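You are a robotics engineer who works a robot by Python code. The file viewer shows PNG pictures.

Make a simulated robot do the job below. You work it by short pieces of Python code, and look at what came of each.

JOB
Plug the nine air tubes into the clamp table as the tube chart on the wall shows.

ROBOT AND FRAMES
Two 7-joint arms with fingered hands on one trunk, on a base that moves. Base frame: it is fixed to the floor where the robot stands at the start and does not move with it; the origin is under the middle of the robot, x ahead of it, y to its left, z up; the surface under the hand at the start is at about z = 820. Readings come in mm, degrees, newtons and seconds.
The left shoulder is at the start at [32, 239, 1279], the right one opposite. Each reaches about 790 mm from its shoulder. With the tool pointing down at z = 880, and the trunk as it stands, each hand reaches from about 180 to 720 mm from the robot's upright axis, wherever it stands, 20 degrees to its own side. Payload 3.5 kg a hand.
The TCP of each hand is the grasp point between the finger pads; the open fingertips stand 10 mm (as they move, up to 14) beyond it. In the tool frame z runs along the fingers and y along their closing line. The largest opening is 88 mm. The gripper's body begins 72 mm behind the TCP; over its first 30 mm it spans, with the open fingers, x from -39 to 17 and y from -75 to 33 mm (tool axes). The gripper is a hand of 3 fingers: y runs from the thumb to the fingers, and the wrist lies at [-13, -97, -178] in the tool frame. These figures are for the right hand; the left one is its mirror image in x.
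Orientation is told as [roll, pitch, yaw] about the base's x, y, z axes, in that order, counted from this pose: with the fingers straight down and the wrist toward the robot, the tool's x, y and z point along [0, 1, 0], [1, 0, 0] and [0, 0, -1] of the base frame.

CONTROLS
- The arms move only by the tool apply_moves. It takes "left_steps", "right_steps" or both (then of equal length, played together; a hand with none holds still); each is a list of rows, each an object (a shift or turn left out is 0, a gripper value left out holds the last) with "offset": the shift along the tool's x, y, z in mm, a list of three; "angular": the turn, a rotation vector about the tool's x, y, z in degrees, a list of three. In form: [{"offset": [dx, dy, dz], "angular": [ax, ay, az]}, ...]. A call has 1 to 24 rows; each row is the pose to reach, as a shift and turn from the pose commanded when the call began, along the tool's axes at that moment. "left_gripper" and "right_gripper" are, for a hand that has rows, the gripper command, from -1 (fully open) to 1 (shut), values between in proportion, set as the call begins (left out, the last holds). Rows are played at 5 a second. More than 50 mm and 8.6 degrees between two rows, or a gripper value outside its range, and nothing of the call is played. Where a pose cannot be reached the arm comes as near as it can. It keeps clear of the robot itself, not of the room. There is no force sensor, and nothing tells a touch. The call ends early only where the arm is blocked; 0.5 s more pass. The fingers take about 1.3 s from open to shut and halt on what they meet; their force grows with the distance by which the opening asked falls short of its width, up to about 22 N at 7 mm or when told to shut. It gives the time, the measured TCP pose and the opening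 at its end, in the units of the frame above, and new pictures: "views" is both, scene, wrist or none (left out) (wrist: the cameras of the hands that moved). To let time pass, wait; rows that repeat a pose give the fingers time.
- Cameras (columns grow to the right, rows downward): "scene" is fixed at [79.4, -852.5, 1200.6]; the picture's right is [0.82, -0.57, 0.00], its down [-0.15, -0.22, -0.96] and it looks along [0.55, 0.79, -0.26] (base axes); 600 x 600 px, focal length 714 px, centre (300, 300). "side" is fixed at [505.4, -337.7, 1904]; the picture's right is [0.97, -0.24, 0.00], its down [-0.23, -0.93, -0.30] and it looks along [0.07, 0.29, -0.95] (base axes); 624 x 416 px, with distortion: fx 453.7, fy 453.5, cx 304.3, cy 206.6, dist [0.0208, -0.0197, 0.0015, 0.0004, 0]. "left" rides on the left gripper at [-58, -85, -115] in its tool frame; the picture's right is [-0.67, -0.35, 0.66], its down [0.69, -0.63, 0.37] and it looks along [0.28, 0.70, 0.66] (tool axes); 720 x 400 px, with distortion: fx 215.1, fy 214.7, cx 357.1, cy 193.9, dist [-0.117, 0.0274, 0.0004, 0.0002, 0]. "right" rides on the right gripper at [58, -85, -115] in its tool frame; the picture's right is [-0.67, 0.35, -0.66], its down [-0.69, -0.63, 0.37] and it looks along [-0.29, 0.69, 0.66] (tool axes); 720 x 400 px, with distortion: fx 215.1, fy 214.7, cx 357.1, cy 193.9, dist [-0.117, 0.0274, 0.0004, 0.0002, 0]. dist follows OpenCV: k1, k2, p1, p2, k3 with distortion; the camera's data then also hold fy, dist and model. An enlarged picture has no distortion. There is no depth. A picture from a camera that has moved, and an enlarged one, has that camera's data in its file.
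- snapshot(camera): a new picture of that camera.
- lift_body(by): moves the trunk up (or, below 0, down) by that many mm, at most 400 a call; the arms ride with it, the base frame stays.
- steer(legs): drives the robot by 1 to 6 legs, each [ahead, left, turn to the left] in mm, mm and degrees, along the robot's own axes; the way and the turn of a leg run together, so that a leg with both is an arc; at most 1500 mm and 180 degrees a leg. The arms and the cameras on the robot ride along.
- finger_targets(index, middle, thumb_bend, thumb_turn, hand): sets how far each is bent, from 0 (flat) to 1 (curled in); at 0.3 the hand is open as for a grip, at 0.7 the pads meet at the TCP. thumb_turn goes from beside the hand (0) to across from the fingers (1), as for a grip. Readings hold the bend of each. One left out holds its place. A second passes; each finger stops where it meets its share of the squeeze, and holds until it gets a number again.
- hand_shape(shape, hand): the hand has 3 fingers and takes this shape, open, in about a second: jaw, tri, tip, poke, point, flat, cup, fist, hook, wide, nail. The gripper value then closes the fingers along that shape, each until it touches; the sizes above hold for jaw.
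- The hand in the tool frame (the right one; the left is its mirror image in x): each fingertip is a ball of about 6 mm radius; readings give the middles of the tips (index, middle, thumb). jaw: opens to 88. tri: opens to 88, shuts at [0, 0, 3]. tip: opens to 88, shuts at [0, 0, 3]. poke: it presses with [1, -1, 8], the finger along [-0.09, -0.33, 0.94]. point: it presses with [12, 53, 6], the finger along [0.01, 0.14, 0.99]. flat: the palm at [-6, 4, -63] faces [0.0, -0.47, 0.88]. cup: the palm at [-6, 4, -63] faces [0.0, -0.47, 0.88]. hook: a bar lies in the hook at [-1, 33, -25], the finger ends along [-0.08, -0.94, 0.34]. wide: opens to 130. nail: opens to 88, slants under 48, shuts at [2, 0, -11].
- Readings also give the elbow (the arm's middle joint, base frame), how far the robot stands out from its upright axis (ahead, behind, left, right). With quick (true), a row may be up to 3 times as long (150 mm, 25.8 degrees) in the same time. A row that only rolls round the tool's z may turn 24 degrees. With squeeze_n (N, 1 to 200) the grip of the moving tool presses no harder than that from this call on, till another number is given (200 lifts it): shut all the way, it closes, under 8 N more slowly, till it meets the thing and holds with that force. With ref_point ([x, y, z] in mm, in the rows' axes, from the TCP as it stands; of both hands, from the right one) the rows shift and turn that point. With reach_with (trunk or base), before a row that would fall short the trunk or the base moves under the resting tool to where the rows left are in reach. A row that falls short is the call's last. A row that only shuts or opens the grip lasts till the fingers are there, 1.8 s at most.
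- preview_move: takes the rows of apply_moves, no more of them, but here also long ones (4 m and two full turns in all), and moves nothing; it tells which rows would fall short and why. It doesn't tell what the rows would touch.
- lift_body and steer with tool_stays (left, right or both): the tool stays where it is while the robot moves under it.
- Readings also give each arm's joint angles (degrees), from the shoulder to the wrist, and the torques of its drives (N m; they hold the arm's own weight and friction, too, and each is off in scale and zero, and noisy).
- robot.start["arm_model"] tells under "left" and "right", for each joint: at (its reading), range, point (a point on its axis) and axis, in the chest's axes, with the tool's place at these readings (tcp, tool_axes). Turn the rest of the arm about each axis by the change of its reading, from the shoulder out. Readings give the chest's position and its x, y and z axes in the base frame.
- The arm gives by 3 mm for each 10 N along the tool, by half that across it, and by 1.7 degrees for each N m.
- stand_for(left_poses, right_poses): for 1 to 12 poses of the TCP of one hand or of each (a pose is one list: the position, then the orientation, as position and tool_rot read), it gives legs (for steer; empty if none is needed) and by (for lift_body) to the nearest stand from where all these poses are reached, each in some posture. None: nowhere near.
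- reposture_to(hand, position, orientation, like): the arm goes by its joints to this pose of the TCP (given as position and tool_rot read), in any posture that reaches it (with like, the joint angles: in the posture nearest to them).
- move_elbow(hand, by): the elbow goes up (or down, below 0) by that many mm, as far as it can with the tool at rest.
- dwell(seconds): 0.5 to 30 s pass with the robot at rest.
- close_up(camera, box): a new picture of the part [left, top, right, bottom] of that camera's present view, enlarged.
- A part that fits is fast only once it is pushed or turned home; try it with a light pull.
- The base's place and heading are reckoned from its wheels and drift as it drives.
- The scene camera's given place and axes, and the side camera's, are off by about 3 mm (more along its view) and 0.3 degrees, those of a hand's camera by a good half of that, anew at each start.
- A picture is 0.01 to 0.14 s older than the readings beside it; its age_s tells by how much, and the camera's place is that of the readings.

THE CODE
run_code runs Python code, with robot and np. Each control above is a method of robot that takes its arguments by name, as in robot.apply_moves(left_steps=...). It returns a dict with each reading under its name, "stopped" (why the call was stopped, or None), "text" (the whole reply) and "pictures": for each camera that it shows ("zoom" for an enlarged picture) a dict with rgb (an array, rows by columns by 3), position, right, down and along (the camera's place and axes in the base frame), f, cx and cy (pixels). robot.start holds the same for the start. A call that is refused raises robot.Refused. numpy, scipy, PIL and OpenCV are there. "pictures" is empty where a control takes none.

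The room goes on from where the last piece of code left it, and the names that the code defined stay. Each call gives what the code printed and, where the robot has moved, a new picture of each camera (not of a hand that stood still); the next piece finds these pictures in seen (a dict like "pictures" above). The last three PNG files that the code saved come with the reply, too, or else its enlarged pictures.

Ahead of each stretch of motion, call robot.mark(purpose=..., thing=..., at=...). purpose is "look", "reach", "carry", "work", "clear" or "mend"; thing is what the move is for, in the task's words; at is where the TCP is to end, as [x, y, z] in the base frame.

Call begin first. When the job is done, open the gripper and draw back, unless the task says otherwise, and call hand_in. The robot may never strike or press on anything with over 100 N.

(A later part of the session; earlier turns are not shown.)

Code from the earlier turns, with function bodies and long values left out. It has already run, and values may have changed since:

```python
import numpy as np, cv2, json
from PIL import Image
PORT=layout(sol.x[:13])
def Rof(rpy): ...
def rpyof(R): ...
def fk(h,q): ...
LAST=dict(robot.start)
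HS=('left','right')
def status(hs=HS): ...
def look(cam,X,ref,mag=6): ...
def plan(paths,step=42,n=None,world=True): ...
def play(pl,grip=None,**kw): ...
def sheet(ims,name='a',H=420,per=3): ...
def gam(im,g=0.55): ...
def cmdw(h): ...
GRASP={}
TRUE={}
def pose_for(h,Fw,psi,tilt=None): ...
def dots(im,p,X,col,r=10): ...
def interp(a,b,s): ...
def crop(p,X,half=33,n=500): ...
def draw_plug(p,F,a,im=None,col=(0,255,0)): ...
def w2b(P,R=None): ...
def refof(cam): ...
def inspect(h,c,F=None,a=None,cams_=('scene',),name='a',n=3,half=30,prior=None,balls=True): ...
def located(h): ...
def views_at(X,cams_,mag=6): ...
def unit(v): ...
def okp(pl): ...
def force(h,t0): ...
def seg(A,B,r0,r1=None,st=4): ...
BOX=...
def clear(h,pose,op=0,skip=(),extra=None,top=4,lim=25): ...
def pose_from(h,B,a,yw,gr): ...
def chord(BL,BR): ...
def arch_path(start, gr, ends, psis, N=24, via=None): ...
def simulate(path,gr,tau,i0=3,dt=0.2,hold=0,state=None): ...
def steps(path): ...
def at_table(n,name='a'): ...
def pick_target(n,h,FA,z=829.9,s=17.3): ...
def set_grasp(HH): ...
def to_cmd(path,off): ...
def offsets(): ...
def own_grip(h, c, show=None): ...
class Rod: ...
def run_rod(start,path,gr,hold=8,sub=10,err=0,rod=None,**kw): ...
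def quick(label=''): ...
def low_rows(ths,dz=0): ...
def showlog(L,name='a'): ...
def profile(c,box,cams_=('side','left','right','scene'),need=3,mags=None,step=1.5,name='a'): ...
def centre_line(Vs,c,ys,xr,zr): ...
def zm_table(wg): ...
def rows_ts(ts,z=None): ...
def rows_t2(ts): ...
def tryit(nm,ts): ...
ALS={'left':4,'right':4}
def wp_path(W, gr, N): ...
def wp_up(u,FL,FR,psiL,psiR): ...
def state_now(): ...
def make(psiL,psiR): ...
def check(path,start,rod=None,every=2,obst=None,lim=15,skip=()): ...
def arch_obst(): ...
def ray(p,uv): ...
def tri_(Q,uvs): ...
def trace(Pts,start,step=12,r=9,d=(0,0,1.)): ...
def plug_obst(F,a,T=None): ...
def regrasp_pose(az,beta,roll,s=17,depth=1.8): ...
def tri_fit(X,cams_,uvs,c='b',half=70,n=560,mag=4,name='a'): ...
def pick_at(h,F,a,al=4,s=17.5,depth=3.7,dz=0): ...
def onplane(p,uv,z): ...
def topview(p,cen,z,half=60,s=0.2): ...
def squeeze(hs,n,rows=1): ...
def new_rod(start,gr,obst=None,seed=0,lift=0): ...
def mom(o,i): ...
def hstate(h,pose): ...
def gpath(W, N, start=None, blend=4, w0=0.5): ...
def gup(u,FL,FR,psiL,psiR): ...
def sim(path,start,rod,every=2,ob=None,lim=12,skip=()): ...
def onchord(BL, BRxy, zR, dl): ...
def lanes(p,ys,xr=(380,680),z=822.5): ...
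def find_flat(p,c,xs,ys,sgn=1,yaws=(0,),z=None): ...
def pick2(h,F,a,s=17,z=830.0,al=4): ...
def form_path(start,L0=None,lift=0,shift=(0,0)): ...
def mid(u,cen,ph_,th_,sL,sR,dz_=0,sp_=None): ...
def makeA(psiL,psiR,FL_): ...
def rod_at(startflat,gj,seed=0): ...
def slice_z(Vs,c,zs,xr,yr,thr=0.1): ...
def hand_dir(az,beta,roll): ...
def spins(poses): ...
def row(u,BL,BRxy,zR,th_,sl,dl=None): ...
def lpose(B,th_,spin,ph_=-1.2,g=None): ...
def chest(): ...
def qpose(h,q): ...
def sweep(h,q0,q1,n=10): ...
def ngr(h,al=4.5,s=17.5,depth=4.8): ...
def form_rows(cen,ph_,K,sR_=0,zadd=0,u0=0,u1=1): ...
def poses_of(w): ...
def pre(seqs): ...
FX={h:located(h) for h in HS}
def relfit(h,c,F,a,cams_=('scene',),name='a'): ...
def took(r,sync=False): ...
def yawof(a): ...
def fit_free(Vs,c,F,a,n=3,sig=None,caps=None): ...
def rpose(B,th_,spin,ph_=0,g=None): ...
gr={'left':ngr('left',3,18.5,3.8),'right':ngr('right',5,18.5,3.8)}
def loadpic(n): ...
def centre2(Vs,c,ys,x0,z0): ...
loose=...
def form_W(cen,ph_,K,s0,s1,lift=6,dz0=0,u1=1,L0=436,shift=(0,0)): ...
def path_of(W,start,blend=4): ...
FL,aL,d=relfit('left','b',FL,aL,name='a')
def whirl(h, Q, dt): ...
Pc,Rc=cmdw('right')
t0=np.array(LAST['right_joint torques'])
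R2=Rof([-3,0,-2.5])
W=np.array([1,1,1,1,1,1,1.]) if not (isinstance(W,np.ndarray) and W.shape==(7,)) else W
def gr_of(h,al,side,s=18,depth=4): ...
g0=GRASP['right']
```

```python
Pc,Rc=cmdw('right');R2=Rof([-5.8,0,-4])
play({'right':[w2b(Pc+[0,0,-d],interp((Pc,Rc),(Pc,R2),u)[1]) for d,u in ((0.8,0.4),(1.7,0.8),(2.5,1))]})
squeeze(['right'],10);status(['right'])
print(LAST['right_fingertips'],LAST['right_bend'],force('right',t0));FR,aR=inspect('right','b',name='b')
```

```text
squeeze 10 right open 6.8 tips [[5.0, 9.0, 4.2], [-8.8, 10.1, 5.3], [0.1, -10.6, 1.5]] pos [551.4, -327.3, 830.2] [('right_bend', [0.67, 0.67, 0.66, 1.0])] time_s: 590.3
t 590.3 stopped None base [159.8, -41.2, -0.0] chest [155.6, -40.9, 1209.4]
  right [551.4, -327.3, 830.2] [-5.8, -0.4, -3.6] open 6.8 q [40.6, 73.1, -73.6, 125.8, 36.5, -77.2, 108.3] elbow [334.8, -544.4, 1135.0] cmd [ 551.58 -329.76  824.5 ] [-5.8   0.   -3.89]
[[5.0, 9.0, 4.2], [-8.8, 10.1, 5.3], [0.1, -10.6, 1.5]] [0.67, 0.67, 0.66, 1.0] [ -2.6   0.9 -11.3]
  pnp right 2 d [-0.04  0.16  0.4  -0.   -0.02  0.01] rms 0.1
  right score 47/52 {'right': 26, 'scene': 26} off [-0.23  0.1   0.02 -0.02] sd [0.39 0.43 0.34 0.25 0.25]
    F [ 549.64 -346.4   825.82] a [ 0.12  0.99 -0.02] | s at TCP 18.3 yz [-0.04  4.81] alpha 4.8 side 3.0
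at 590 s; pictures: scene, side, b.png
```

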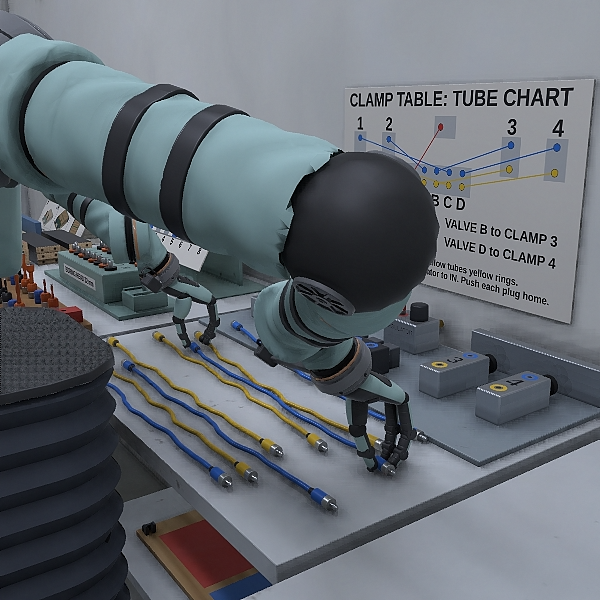

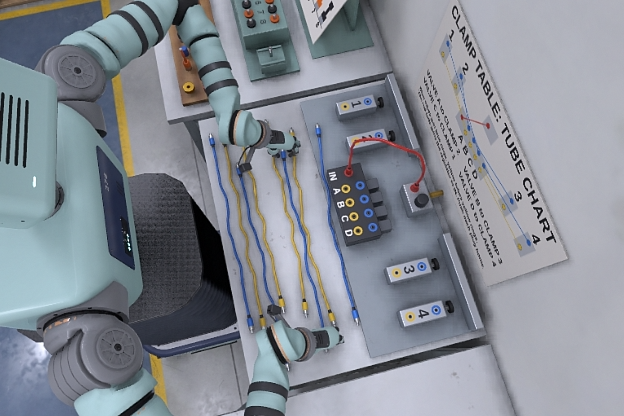

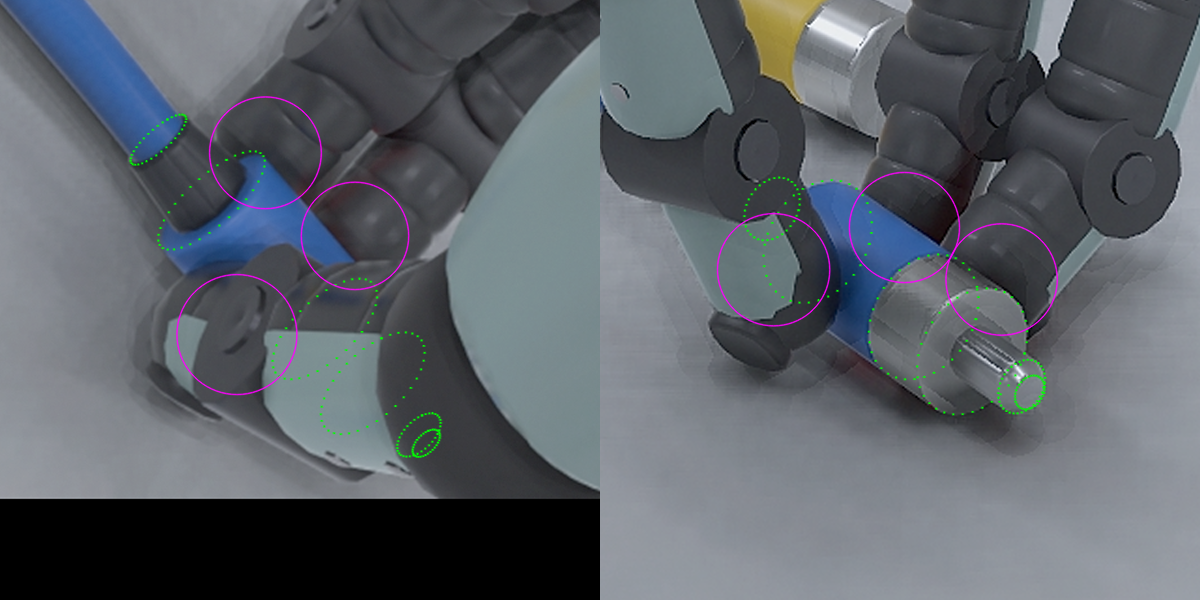

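```python
gr['right']=GRASP['right'];P0,R0_=TRUE['right'];B0=hstate('right',(P0,R0_))[0];print(B0,rpyof(R0_))
offR=(np.array([0.5,-1.3,-0.8]),np.eye(3));rows=[]
N=18
for i in range(N):
    u=np.clip((i-1.5)/(N-2.5),0,1);u=0.5*(u*u*(3-2*u))+0.5*u;sp=-40*u
    P,R=rpose([B0[0],B0[1]+0.8*u,826+min(3,1.5*i)+8*np.sin(np.radians(-sp))/np.sin(np.radians(40))],0,sp,-6.5+3*u)
    rows.append((P+offR[0],R))
rows[0]=(rows[0][0]-[0,0,2],rows[0][1])
print(steps({'right':[cmdw('right')]+rows}),pre({'right':rows}),[clear('right',rows[i],top=1,lim=10) for i in (3,8,12,17)])
robot.mark(purpose='mend',thing='right plug of the first blue tube: roll it for a twist-free fit',at=[float(v) for v in rows[-1][0]])
play({'right':[w2b(*p) for p in rows]});status(['right'])
print(LAST['right_fingertips']);FR,aR=inspect('right','b',name='b');FL,aL,d=relfit('left','b',FL+[3,0,0],aL,name='a');print(FL,aL)
```

```text
[ 553.62 -312.64  825.24] [-5.8  -0.42 -3.7 ]
{'right': (np.float64(4.2), np.float64(3.2))} {'right': 'ok'} [[(1.2, 'index', 'table')], [(2.0, 'index', 'table')], [(3.0, 'index', 'table')], [(3.9, 'index', 'table')]]
t 594.3 stopped None base [159.8, -41.2, -0.0] chest [158.2, -42.7, 1207.3]
  right [555.9, -326.9, 840.1] [-2.6, 39.6, 0.4] open 6.4 q [60.8, 66.4, -79.0, 100.5, 101.1, -82.0, 70.9] elbow [400.9, -509.1, 1163.2] cmd [ 555.94 -328.06  840.36] [-2.29 39.93  0.53]
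[[5.0, 9.0, 4.2], [-8.8, 10.1, 5.3], [1.0, -9.9, 2.1]]
  pnp right 2 d [-0.09  0.1   0.91 -0.   -0.24 -0.01] rms 0.68
  right score 48/51 {'right': 23, 'scene': 28} off [-0.09  0.01  0.02  0.01] sd [0.36 0.4  0.32 0.11 0.19]
    F [ 549.75 -345.04  833.38] a [0.1  0.99 0.07] | s at TCP 17.4 yz [0.16 7.65] alpha 9.3 side 2.2
  left score 65/77 s17.5 in tool [ 3.9  3.2 14.2] a [-0.99 -0.14 -0.02] tcp [567.17 135.8  839.89]
[573.88 157.53 826.58] [-0.19 -0.98 -0.04]
at 594 s; pictures: scene, right, side, b.png, a.png
```

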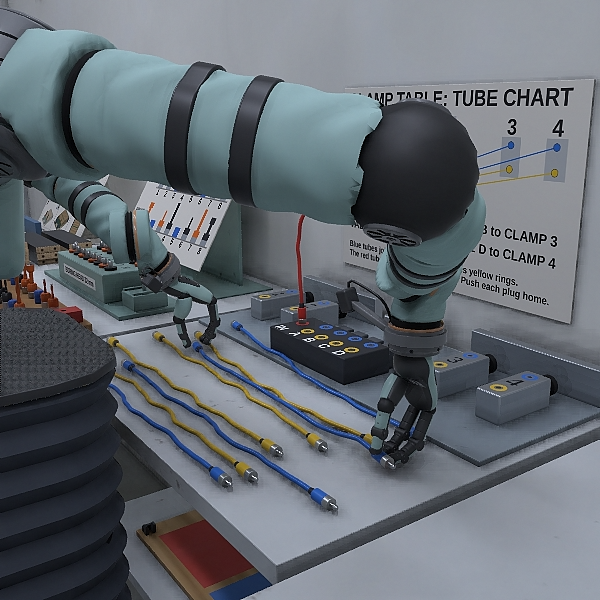

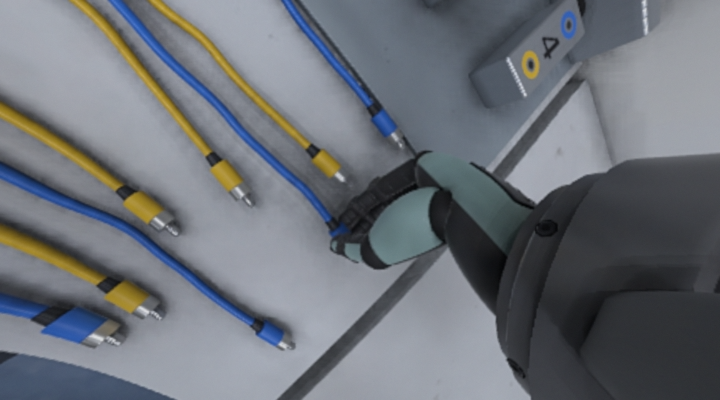

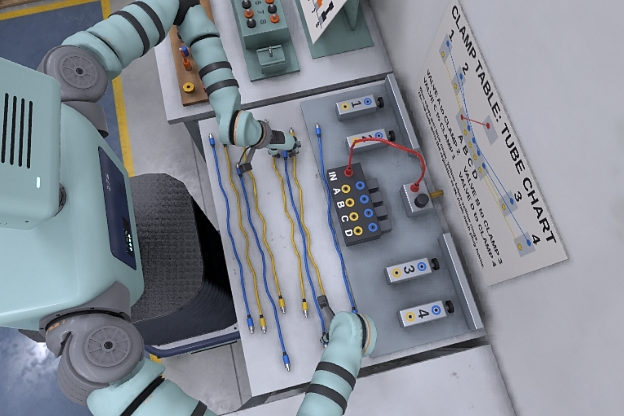

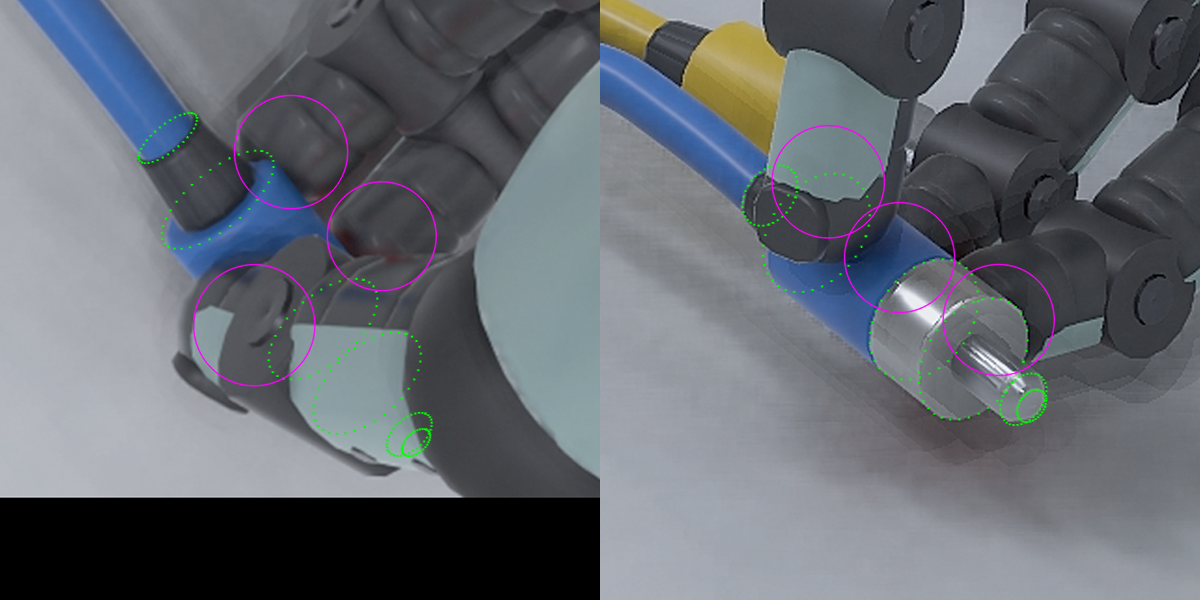

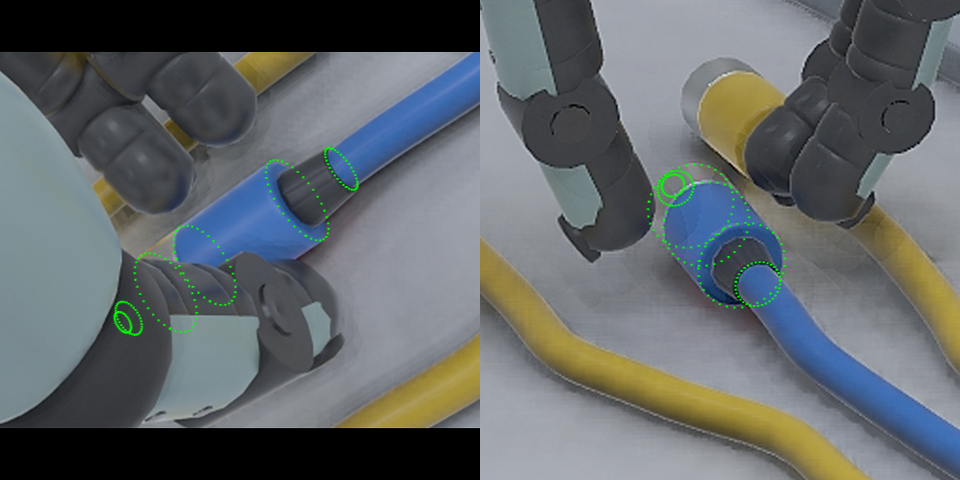

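```python
FX['left']=located('left');FX['right']=located('right')
F9R=np.array([632.6,-306.4,825.9]);a9R=np.array([0.02,1,0.]);Vs=views_at(F9R+15*a9R,['right','scene'],6)
F9R,a9R,sc,inf=fit_free(Vs,'b',F9R,a9R,n=4);print(F9R,a9R,sc);ims=[draw_plug(crop(v,F9R+15*a9R,40,480),F9R,a9R) for v in Vs]
F9L=np.array([668,196,831.9]);a9L=np.array([-0.1,-1,0.]);Vs=views_at(F9L+15*a9L,['scene','side'],6)
F9L,a9L,sc,inf=fit_free(Vs,'b',F9L,unit(a9L),n=6);print(F9L,a9L,sc);ims+=[draw_plug(crop(v,F9L+15*a9L,40,480),F9L,a9L) for v in Vs]
sheet(ims,'a',H=480,per=4)
pS=look('side',np.array([640,-60,825.]),refof('side'),2)[1]
tv,xs,ys=topview(pS,[600,-60],824,half=330,s=0.6);tv=gam(tv,0.8)[300:850].copy()
for x in (550,600,643): r=int(np.argmin(abs(xs-x)))-300;cv2.line(tv,(0,r),(40,r),(255,0,0),1);cv2.putText(tv,str(x),(0,r-3),0,0.5,(255,0,0),1)
Image.fromarray(tv).save('b.png')
```

```text
[ 634.15 -306.31  825.49] [-0.02  1.    0.03] 50.8397697833948
[670.36 195.17 833.68] [-0.13 -0.99  0.01] 61.65686042615695
at 594 s; pictures: a.png, b.png
```

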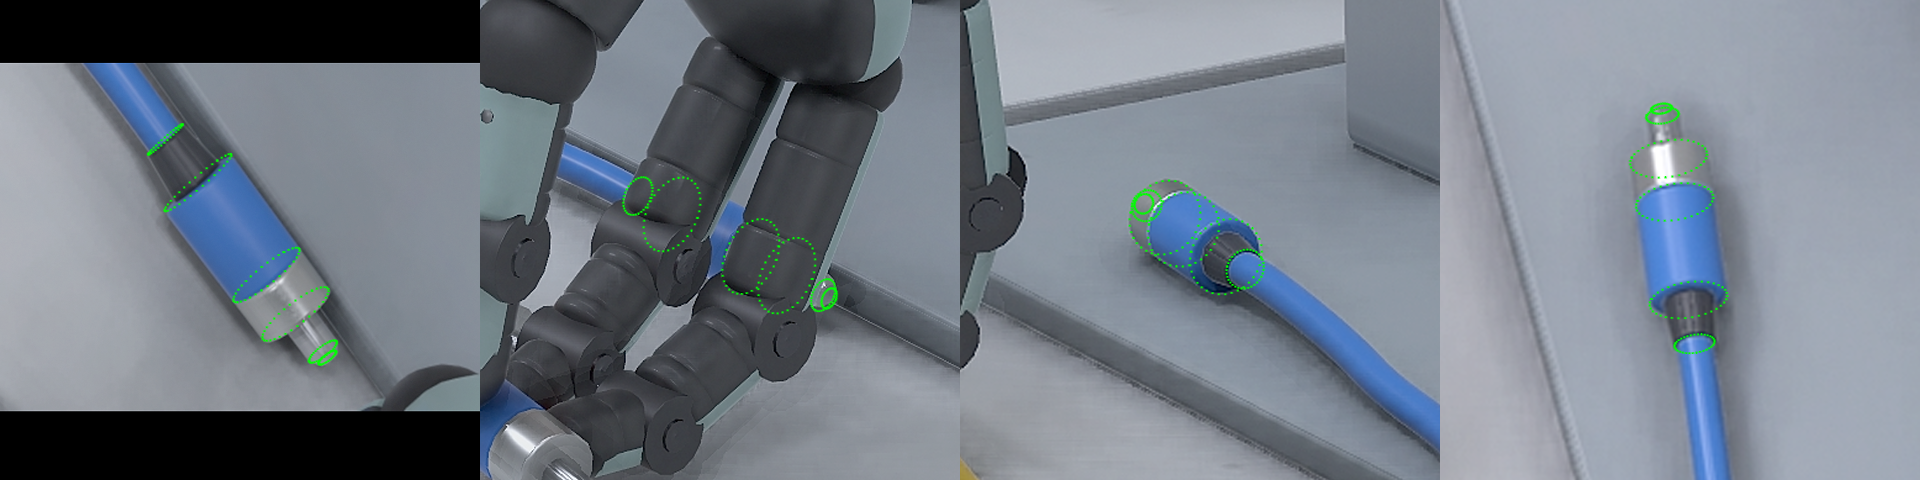

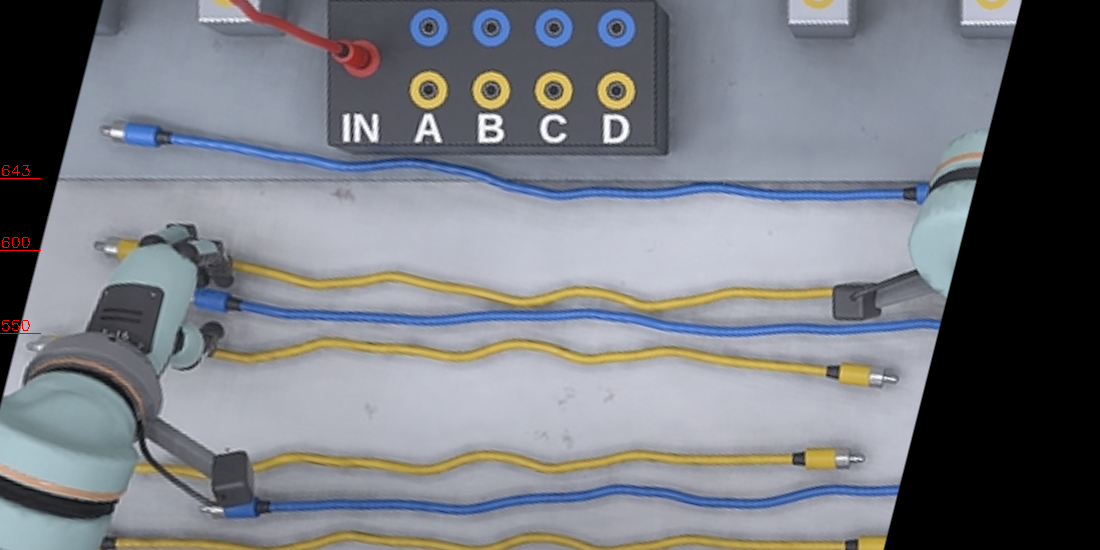

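```python
Pc,Rc=cmdw('right');Pl,Rl=cmdw('left')
F9L=np.array([669.5,194.5,831.9]);a9L=unit([-0.13,-0.99,0])
PgL,RgL=pick2('left',F9L,a9L,s=18,z=835.5,al=4)
tR=(np.array([552.5,-328,833.5]),Rof([-4,0,-3]))
rowsR=[interp((Pc,Rc),tR,u) for u in (0.12,0.32,0.52,0.72,0.9,1)]
pl=plan({'left':[(Pl+[0,0,14],Rl),(Pl+[30,12,30],Rl),(PgL+[-3,0,26],RgL)]},n=6);pl['right']=[w2b(*p) for p in rowsR]
print(okp(pl)[1][:80])
robot.mark(purpose='mend',thing='first blue tube: lay it back',at=[float(v) for v in tR[0]])
play(pl)
RgR=Rof([-4,0,0.5]);Pn=np.array([630.5,-288.7,838.0])
robot.mark(purpose='reach',thing='right plug of the rear blue tube',at=[618.,-288.7,829.5])
rows=[tR,tR,(tR[0]+[0,0,6],tR[1]),(tR[0]+[3,2,20],tR[1]),(np.array([580,-314,860.]),RgR),(np.array([612,-297,860.]),RgR),(Pn+[-1,0,14],RgR),(Pn+[0,0,8],RgR)]
play({'right':[w2b(*p) for p in rows]},grip={'right':0.57},squeeze_n=5);status()
F9R,a9R,d=relfit('right','b',F9R,a9R,name='a');print(F9R,a9R);F9L,a9L,d=relfit('left','b',F9L,a9L,name='b');print(F9L,a9L)
```

```text
every row is in reach
t 599.1 stopped None base [159.7, -41.2, -0.0] chest [156.7, -43.0, 1207.7]
  left [662.5, 175.9, 863.5] [3.8, -0.2, -7.3] open 18.0 q [63.5, 62.2, -82.5, 108.3, 49.6, -64.0, 91.8] elbow [420.8, 408.7, 1156.8] cmd [663.12 177.08 862.  ] [ 4.    0.   -7.37]
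  right [629.2, -286.2, 846.5] [-4.1, 0.1, 0.7] open 19.8 q [52.2, 64.8, -74.3, 114.0, 46.3, -72.5, 98.2] elbow [386.2, -513.0, 1133.3] cmd [ 630.1  -288.02  846.5 ] [-4.    0.    0.61]
  right score 62/68 s17.5 in tool [-1.   5.7 20.4] a [ 1.    0.02 -0.06] tcp [ 628.95 -286.52  845.84]
[ 634.5  -306.4   825.76] [ 0.01  1.   -0.01]
  left score 65/78 s17.5 in tool [ 0.9  3.7 29.2] a [-1.   -0.   -0.07] tcp [664.06 175.65 862.89]
[670.42 195.32 833.7 ] [-0.13 -0.99  0.01]
at 599 s; pictures: scene, right, left, side, a.png, b.png
```

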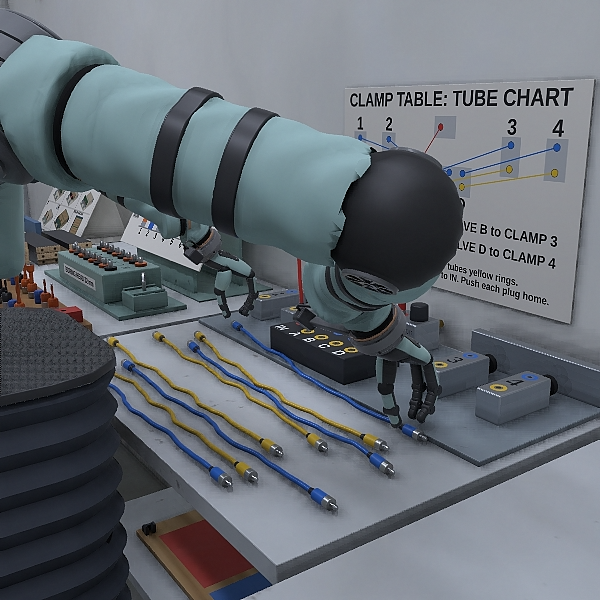

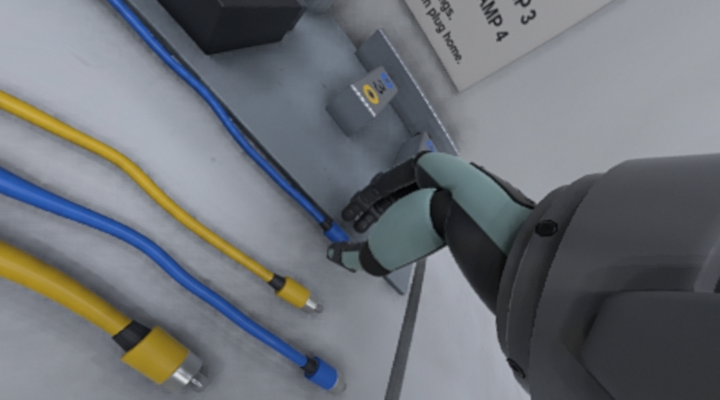

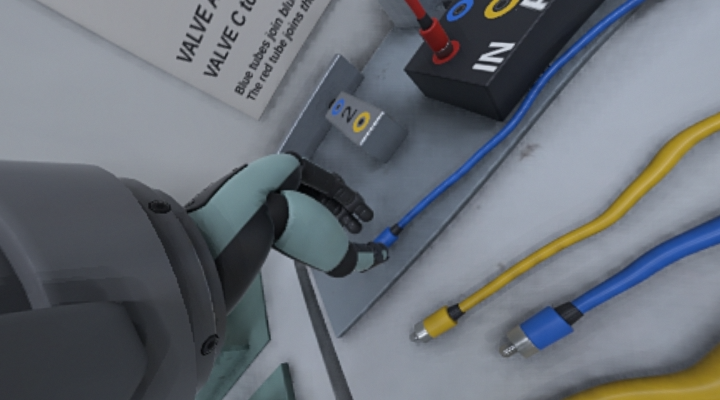

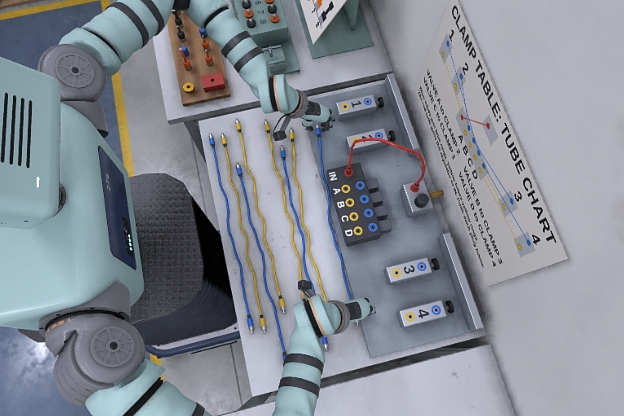

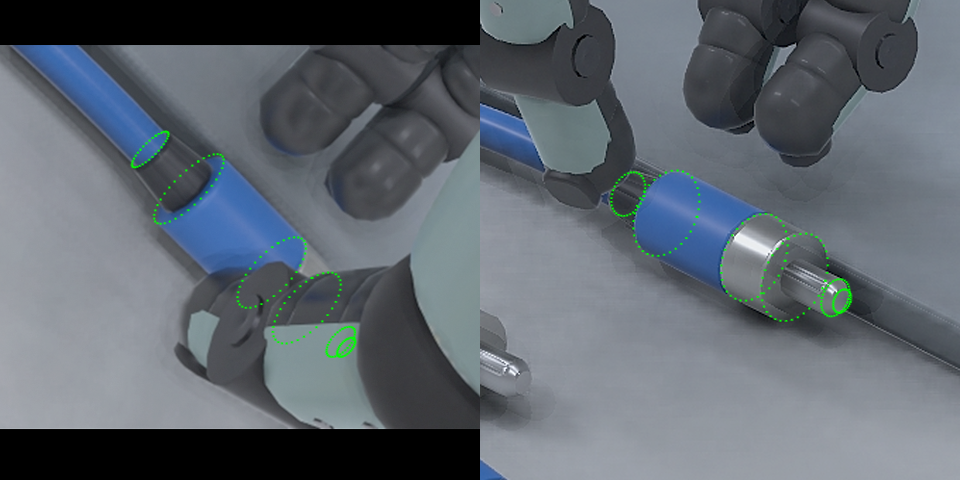

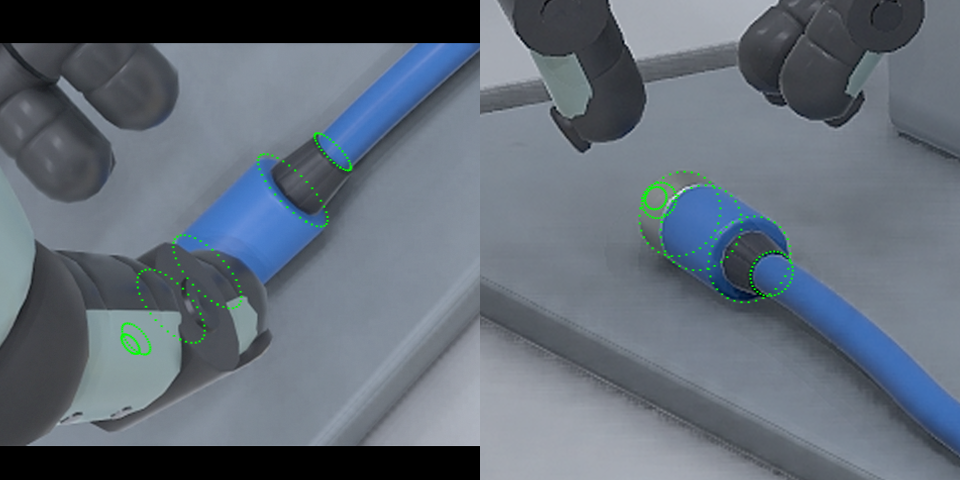

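```python
BOX['plate']=([643,-388,810],[915,280,827.4]);ims=[]
for cam,X in (('left',[643,170,825.]),('scene',[643,150,825.]),('side',[643,150,825.]),('scene',[643,-350,825.]),('right',[643,-230,825.]),('side',[643,-230,825.])):
    X=np.array(X);v=views_at(X,[cam],6)[0];q=crop(v,X,22,480);im=q['rgb'].copy();ys=np.arange(-20,21,4.)+X[1]
    for x,z,col in ((643,827.4,(255,0,0)),(643,819.5,(0,255,0))): dots(im,q,np.c_[np.full(len(ys),x),ys,np.full(len(ys),z)],col,14)
    ims.append(im)
sheet(ims,'a',H=480,per=3)
```

```text
at 599 s; pictures: a.png
```

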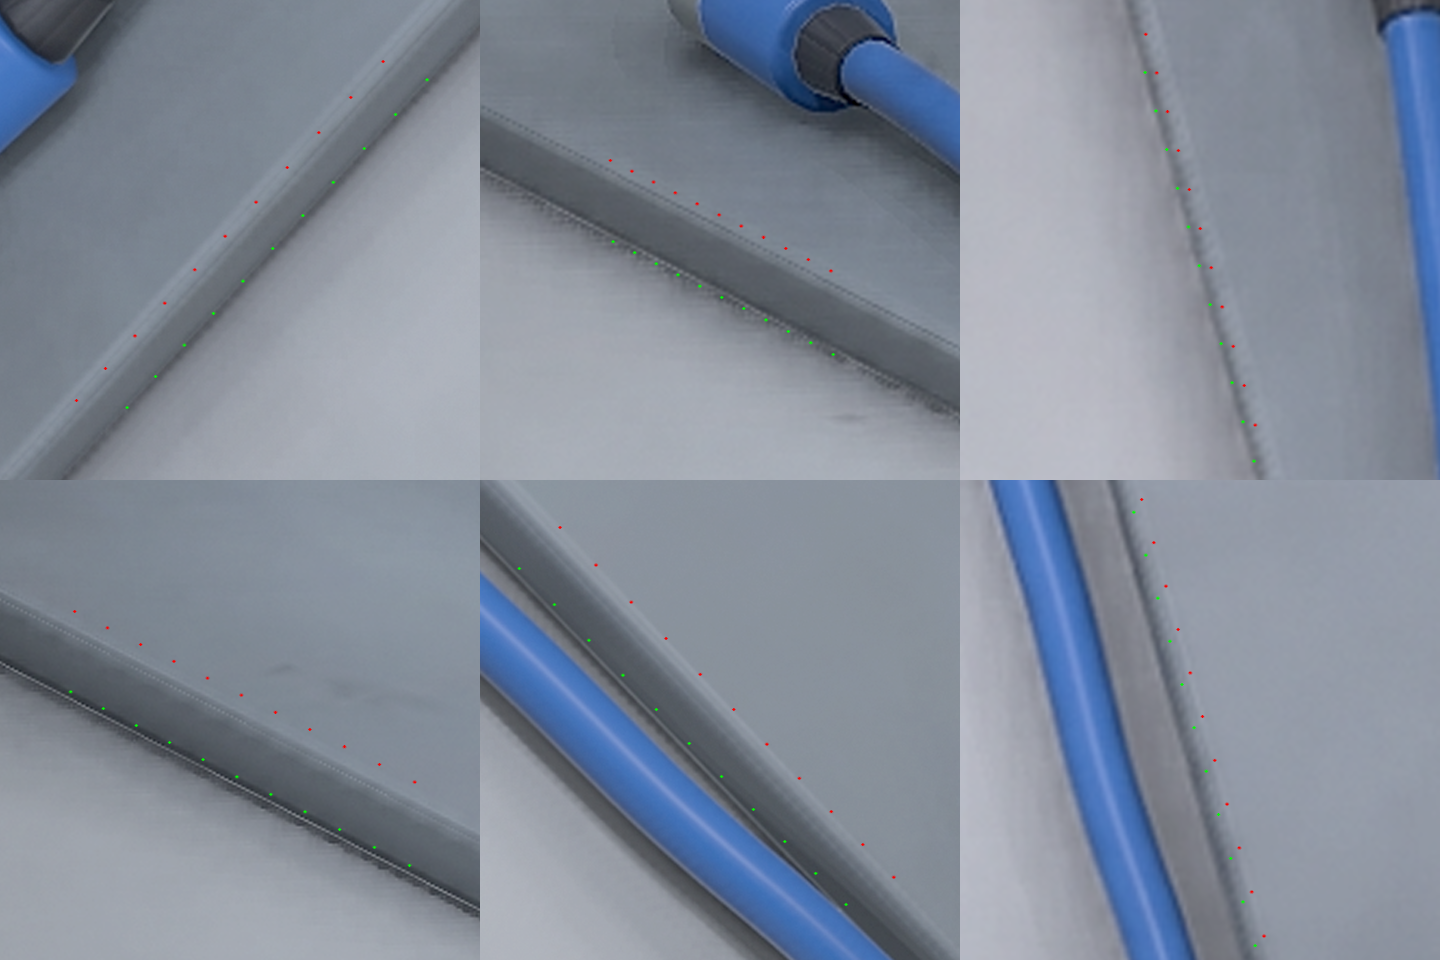

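```python
def xedge(y): return 642.6+0.0037*y
o=offsets()['right'];print(o[0]);ox=np.array([0.3,-1.0,-0.6]);RgR=Rof([-3.5,0,-1])
rows=[(np.array([x,-288.3,z])+ox,RgR) for x,z in ((630,841),(629.5,838.9),(626,838.7),(622,838.6),(619,837.8),(617,835),(616.5,832),(616.5,830.3),(616.5,829.6))]
robot.mark(purpose='reach',thing='right plug of the rear blue tube',at=[616.5,-288.3,830.])
play({'right':[w2b(*p) for p in rows]});status(['right'])
F9R,a9R,d=relfit('right','b',F9R+[-15,0,0],a9R,name='a');print(F9R,a9R);F9L,a9L,d=relfit('left','b',F9L,a9L,name='b');print(F9L,a9L)
```

```text
[ 1.55 -2.18  0.16]
t 601.4 stopped None base [159.7, -41.2, -0.0] chest [156.4, -42.5, 1207.7]
  right [616.0, -287.3, 831.6] [-3.7, -0.2, -0.8] open 18.6 q [49.1, 64.1, -74.2, 114.6, 42.4, -73.2, 101.6] elbow [380.0, -513.4, 1122.7] cmd [ 616.4  -288.65  829.5 ] [-3.5   0.   -0.89]
  right score 60/65 s17.5 in tool [-0.7  2.2  4.9] a [ 1.    0.07 -0.05] tcp [ 616.21 -286.83  830.61]
[ 617.03 -305.33  826.01] [ 0.08  1.   -0.01]
  left score 70/78 s17.5 in tool [ 1.2  1.3 28.9] a [-1.   -0.02 -0.07] tcp [664.15 175.74 862.62]
[668.5  195.91 833.67] [-0.15 -0.99  0.01]
at 601 s; pictures: scene, right, side, a.png, b.png
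```

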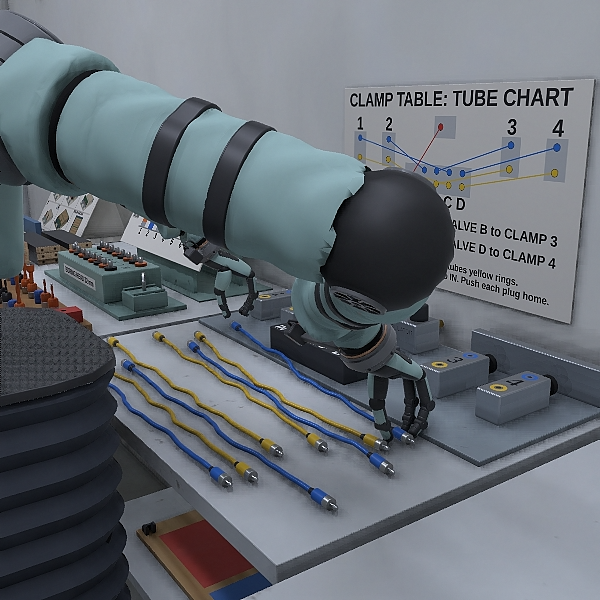

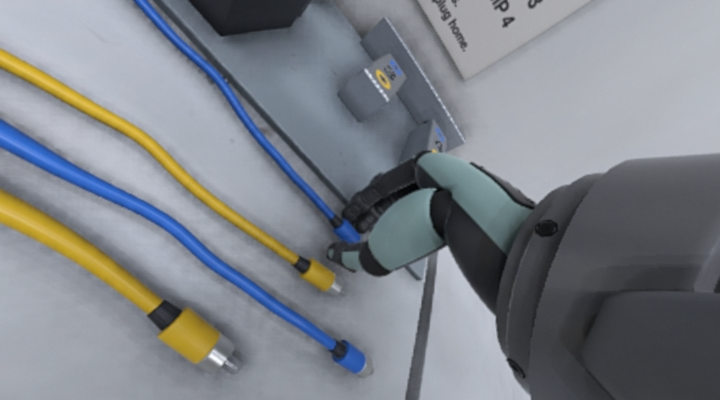

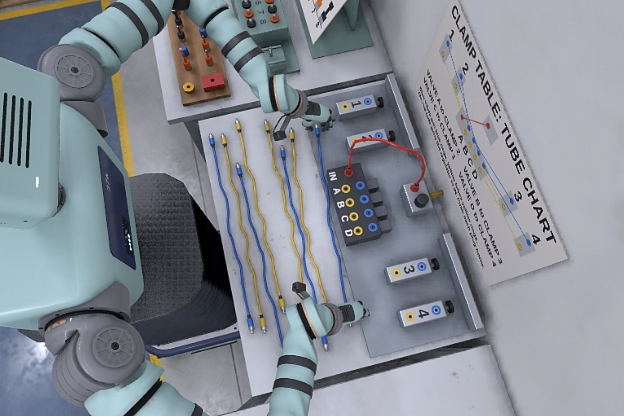

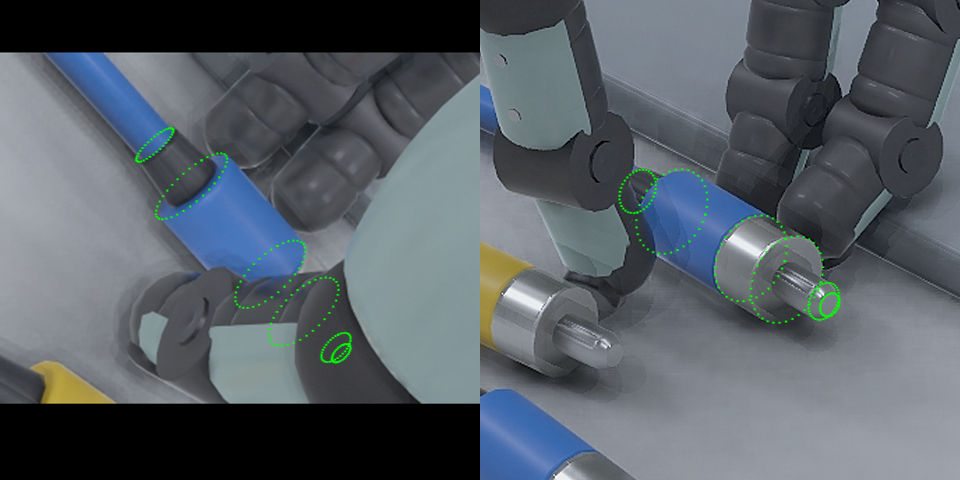

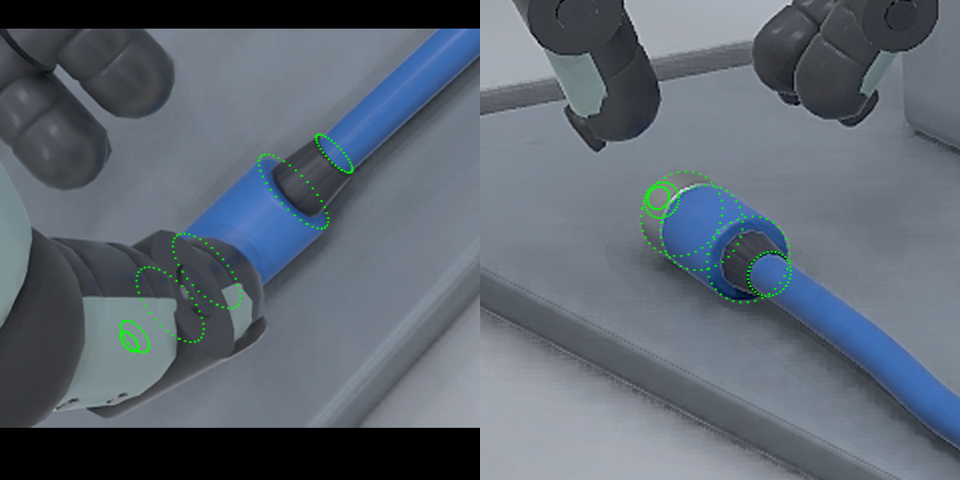

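```python
PgL,RgL=pick2('left',F9L,a9L,s=18,z=837.2,al=4);o=offsets()['left'];print(o[0],PgL)
ox=np.array([0.2,0.3,0])
robot.mark(purpose='reach',thing='left plug of the rear blue tube',at=[float(v) for v in PgL])
play({'left':[w2b(PgL+ox+[0,0,d],RgL) for d in (17,8,3,0)]})
F9L,a9L,d=relfit('left','b',F9L,a9L,name=None)
if abs(d[0])<1.6 and abs(d[1])<3:
    squeeze(HS,4);status()
    F9L,a9L=inspect('left','b',F9L,a9L,name='a');F9R,a9R=inspect('right','b',F9R,a9R,name='b')
```

```text
[ 0.27  0.6  -1.12] [666.15 177.78 837.2 ]
  left score 64/72 s17.5 in tool [ 0.  -0.6  5.2] a [-1.    0.   -0.07] tcp [666.52 178.19 838.99]
 squeeze 4 left open 10.6 tips [[-4.5, 10.9, 2.7], [8.8, 9.8, 3.5], [0.2, -10.8, 1.7]] pos [665.1, 179.3, 837.5] [('left_bend', [0.66, 0.66, 0.65, 1.0])] time_s: 603.9
 squeeze 4 right open 8.6 tips [[5.4, 9.6, 3.0], [-8.8, 8.7, 3.4], [0.4, -12.4, 3.2]] pos [616.2, -287.5, 830.4] [('right_bend', [0.66, 0.67, 0.65, 1.0])] time_s: 603.9
t 603.9 stopped None base [159.8, -41.2, -0.0] chest [156.3, -42.6, 1207.7]
  left [665.1, 179.3, 837.5] [3.9, 0.0, -8.2] open 10.6 q [61.1, 60.2, -82.8, 104.6, 46.0, -60.5, 90.1] elbow [418.1, 405.2, 1144.6] cmd [665.05 178.83 837.7 ] [ 4.    0.   -8.23]
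  right [616.2, -287.5, 830.4] [-3.6, 0.0, -0.8] open 8.6 q [49.2, 64.1, -74.3, 114.4, 42.7, -73.1, 101.3] elbow [380.0, -513.4, 1122.7] cmd [ 616.4  -288.65  829.5 ] [-3.5   0.   -0.89]
  pnp left 3 d [ 0.03 -0.13  1.32 -0.02 -0.01  0.01] rms 0.13
  left score 55/62 {'left': 29, 'scene': 33} off [-0.05 -0.05 -0.    0.01] sd [0.43 0.63 0.32 0.17 0.15]
    F [668.17 195.74 833.57] a [-0.1  -1.    0.01] | s at TCP 17.1 yz [0.1  4.49] alpha 4.6 side 2.8
  pnp right 3 d [-0.53  0.98  0.16 -0.   -0.02  0.01] rms 0.29
  right score 50/53 {'right': 28, 'scene': 25} off [ 0.02 -0.08  0.    0.01] sd [0.41 0.43 0.33 0.24 0.24]
    F [ 612.91 -304.9   825.93] a [ 0.16  0.99 -0.02] | s at TCP 17.6 yz [-0.33  4.38] alpha 2.7 side 8.2
at 604 s; pictures: scene, right, left, side, a.png, b.png
```

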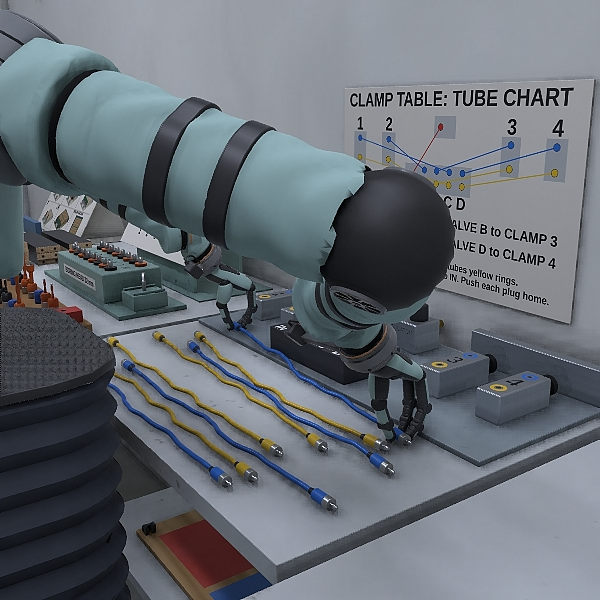

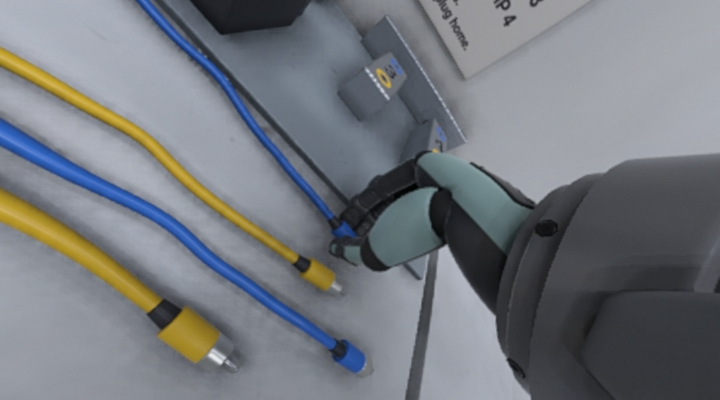

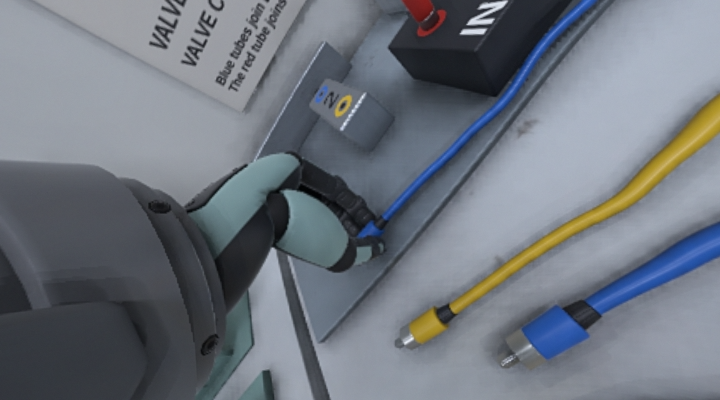

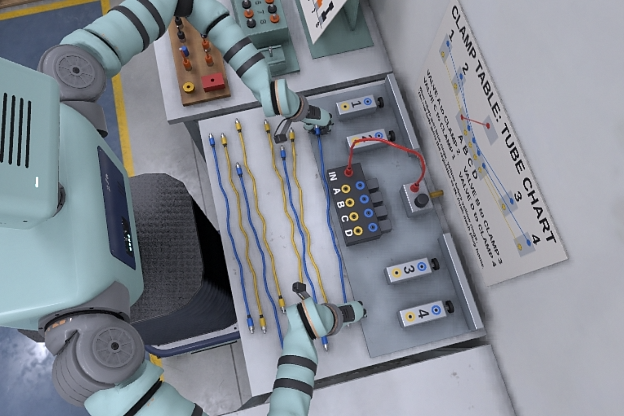

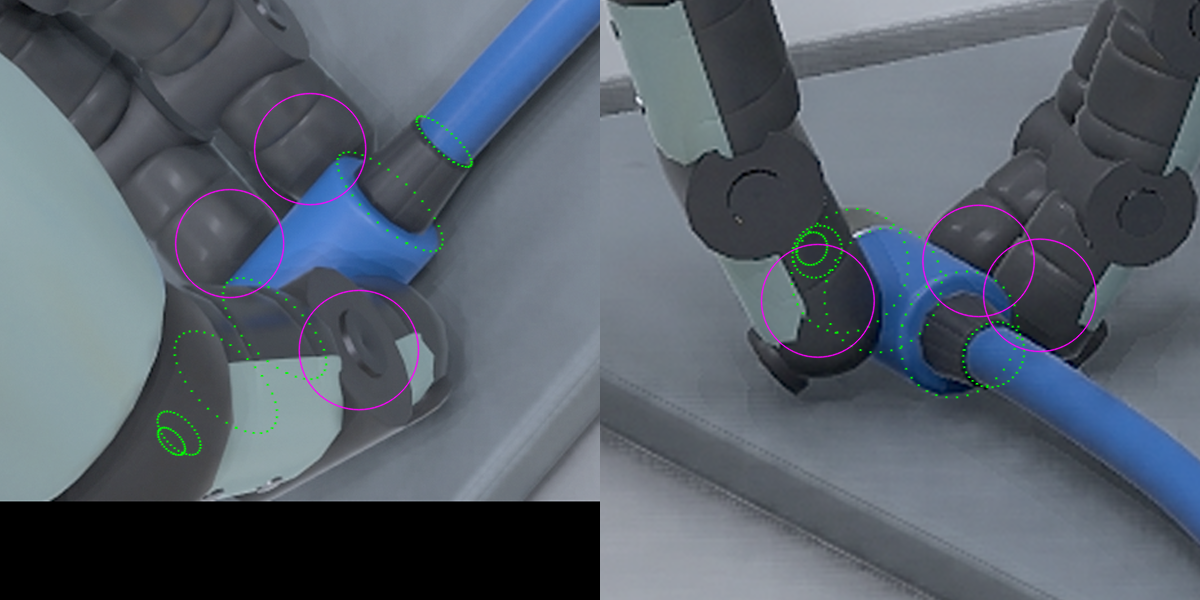

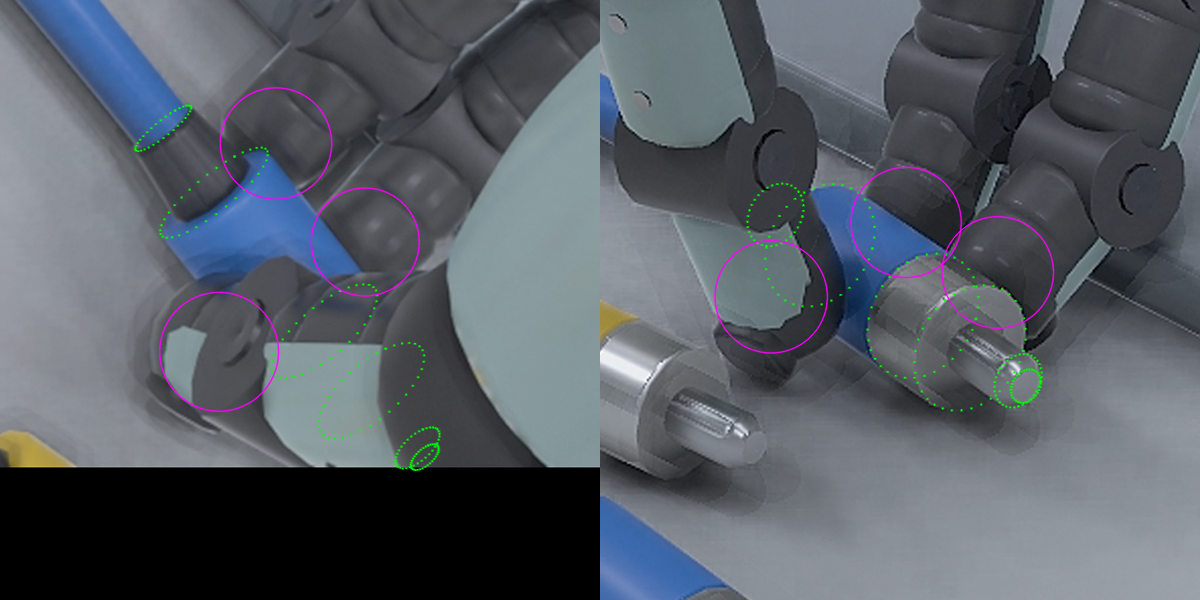

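```python
Pc,Rc=cmdw('right');R2=Rof([-3,0,-3.5])
robot.mark(purpose='mend',thing='right plug of the rear blue tube',at=[616.,-287.5,831.3])
play({'right':[w2b(Pc+[-0.5,0,1.2],R2),w2b(Pc+[-0.5,0,2.0],R2)]},grip={'right':0.62})
print(LAST['right_opening'],LAST['right_position'])
squeeze(['right'],5)
F9R,a9R=inspect('right','b',F9R,a9R,name='b')
```

```text
14.0 [615.4, -286.7, 832.0]
 squeeze 5 right open 7.3 tips [[4.9, 10.5, 3.5], [-10.0, 10.7, 3.9], [-0.4, -10.4, 3.0]] pos [615.0, -287.6, 832.1] [('right_bend', [0.66, 0.66, 0.67, 1.0])] time_s: 605.8
  pnp right 3 d [-0.06  1.03  0.   -0.04 -0.03  0.05] rms 0.34
  right score 46/52 {'right': 27, 'scene': 25} off [-0.09 -0.05  0.02  0.01] sd [0.42 0.47 0.34 0.33 0.33]
    F [ 612.96 -305.27  825.95] a [ 0.15  0.99 -0.02] | s at TCP 17.8 yz [0.24 6.06] alpha 2.0 side 5.1
at 606 s; pictures: scene, side, b.png
```

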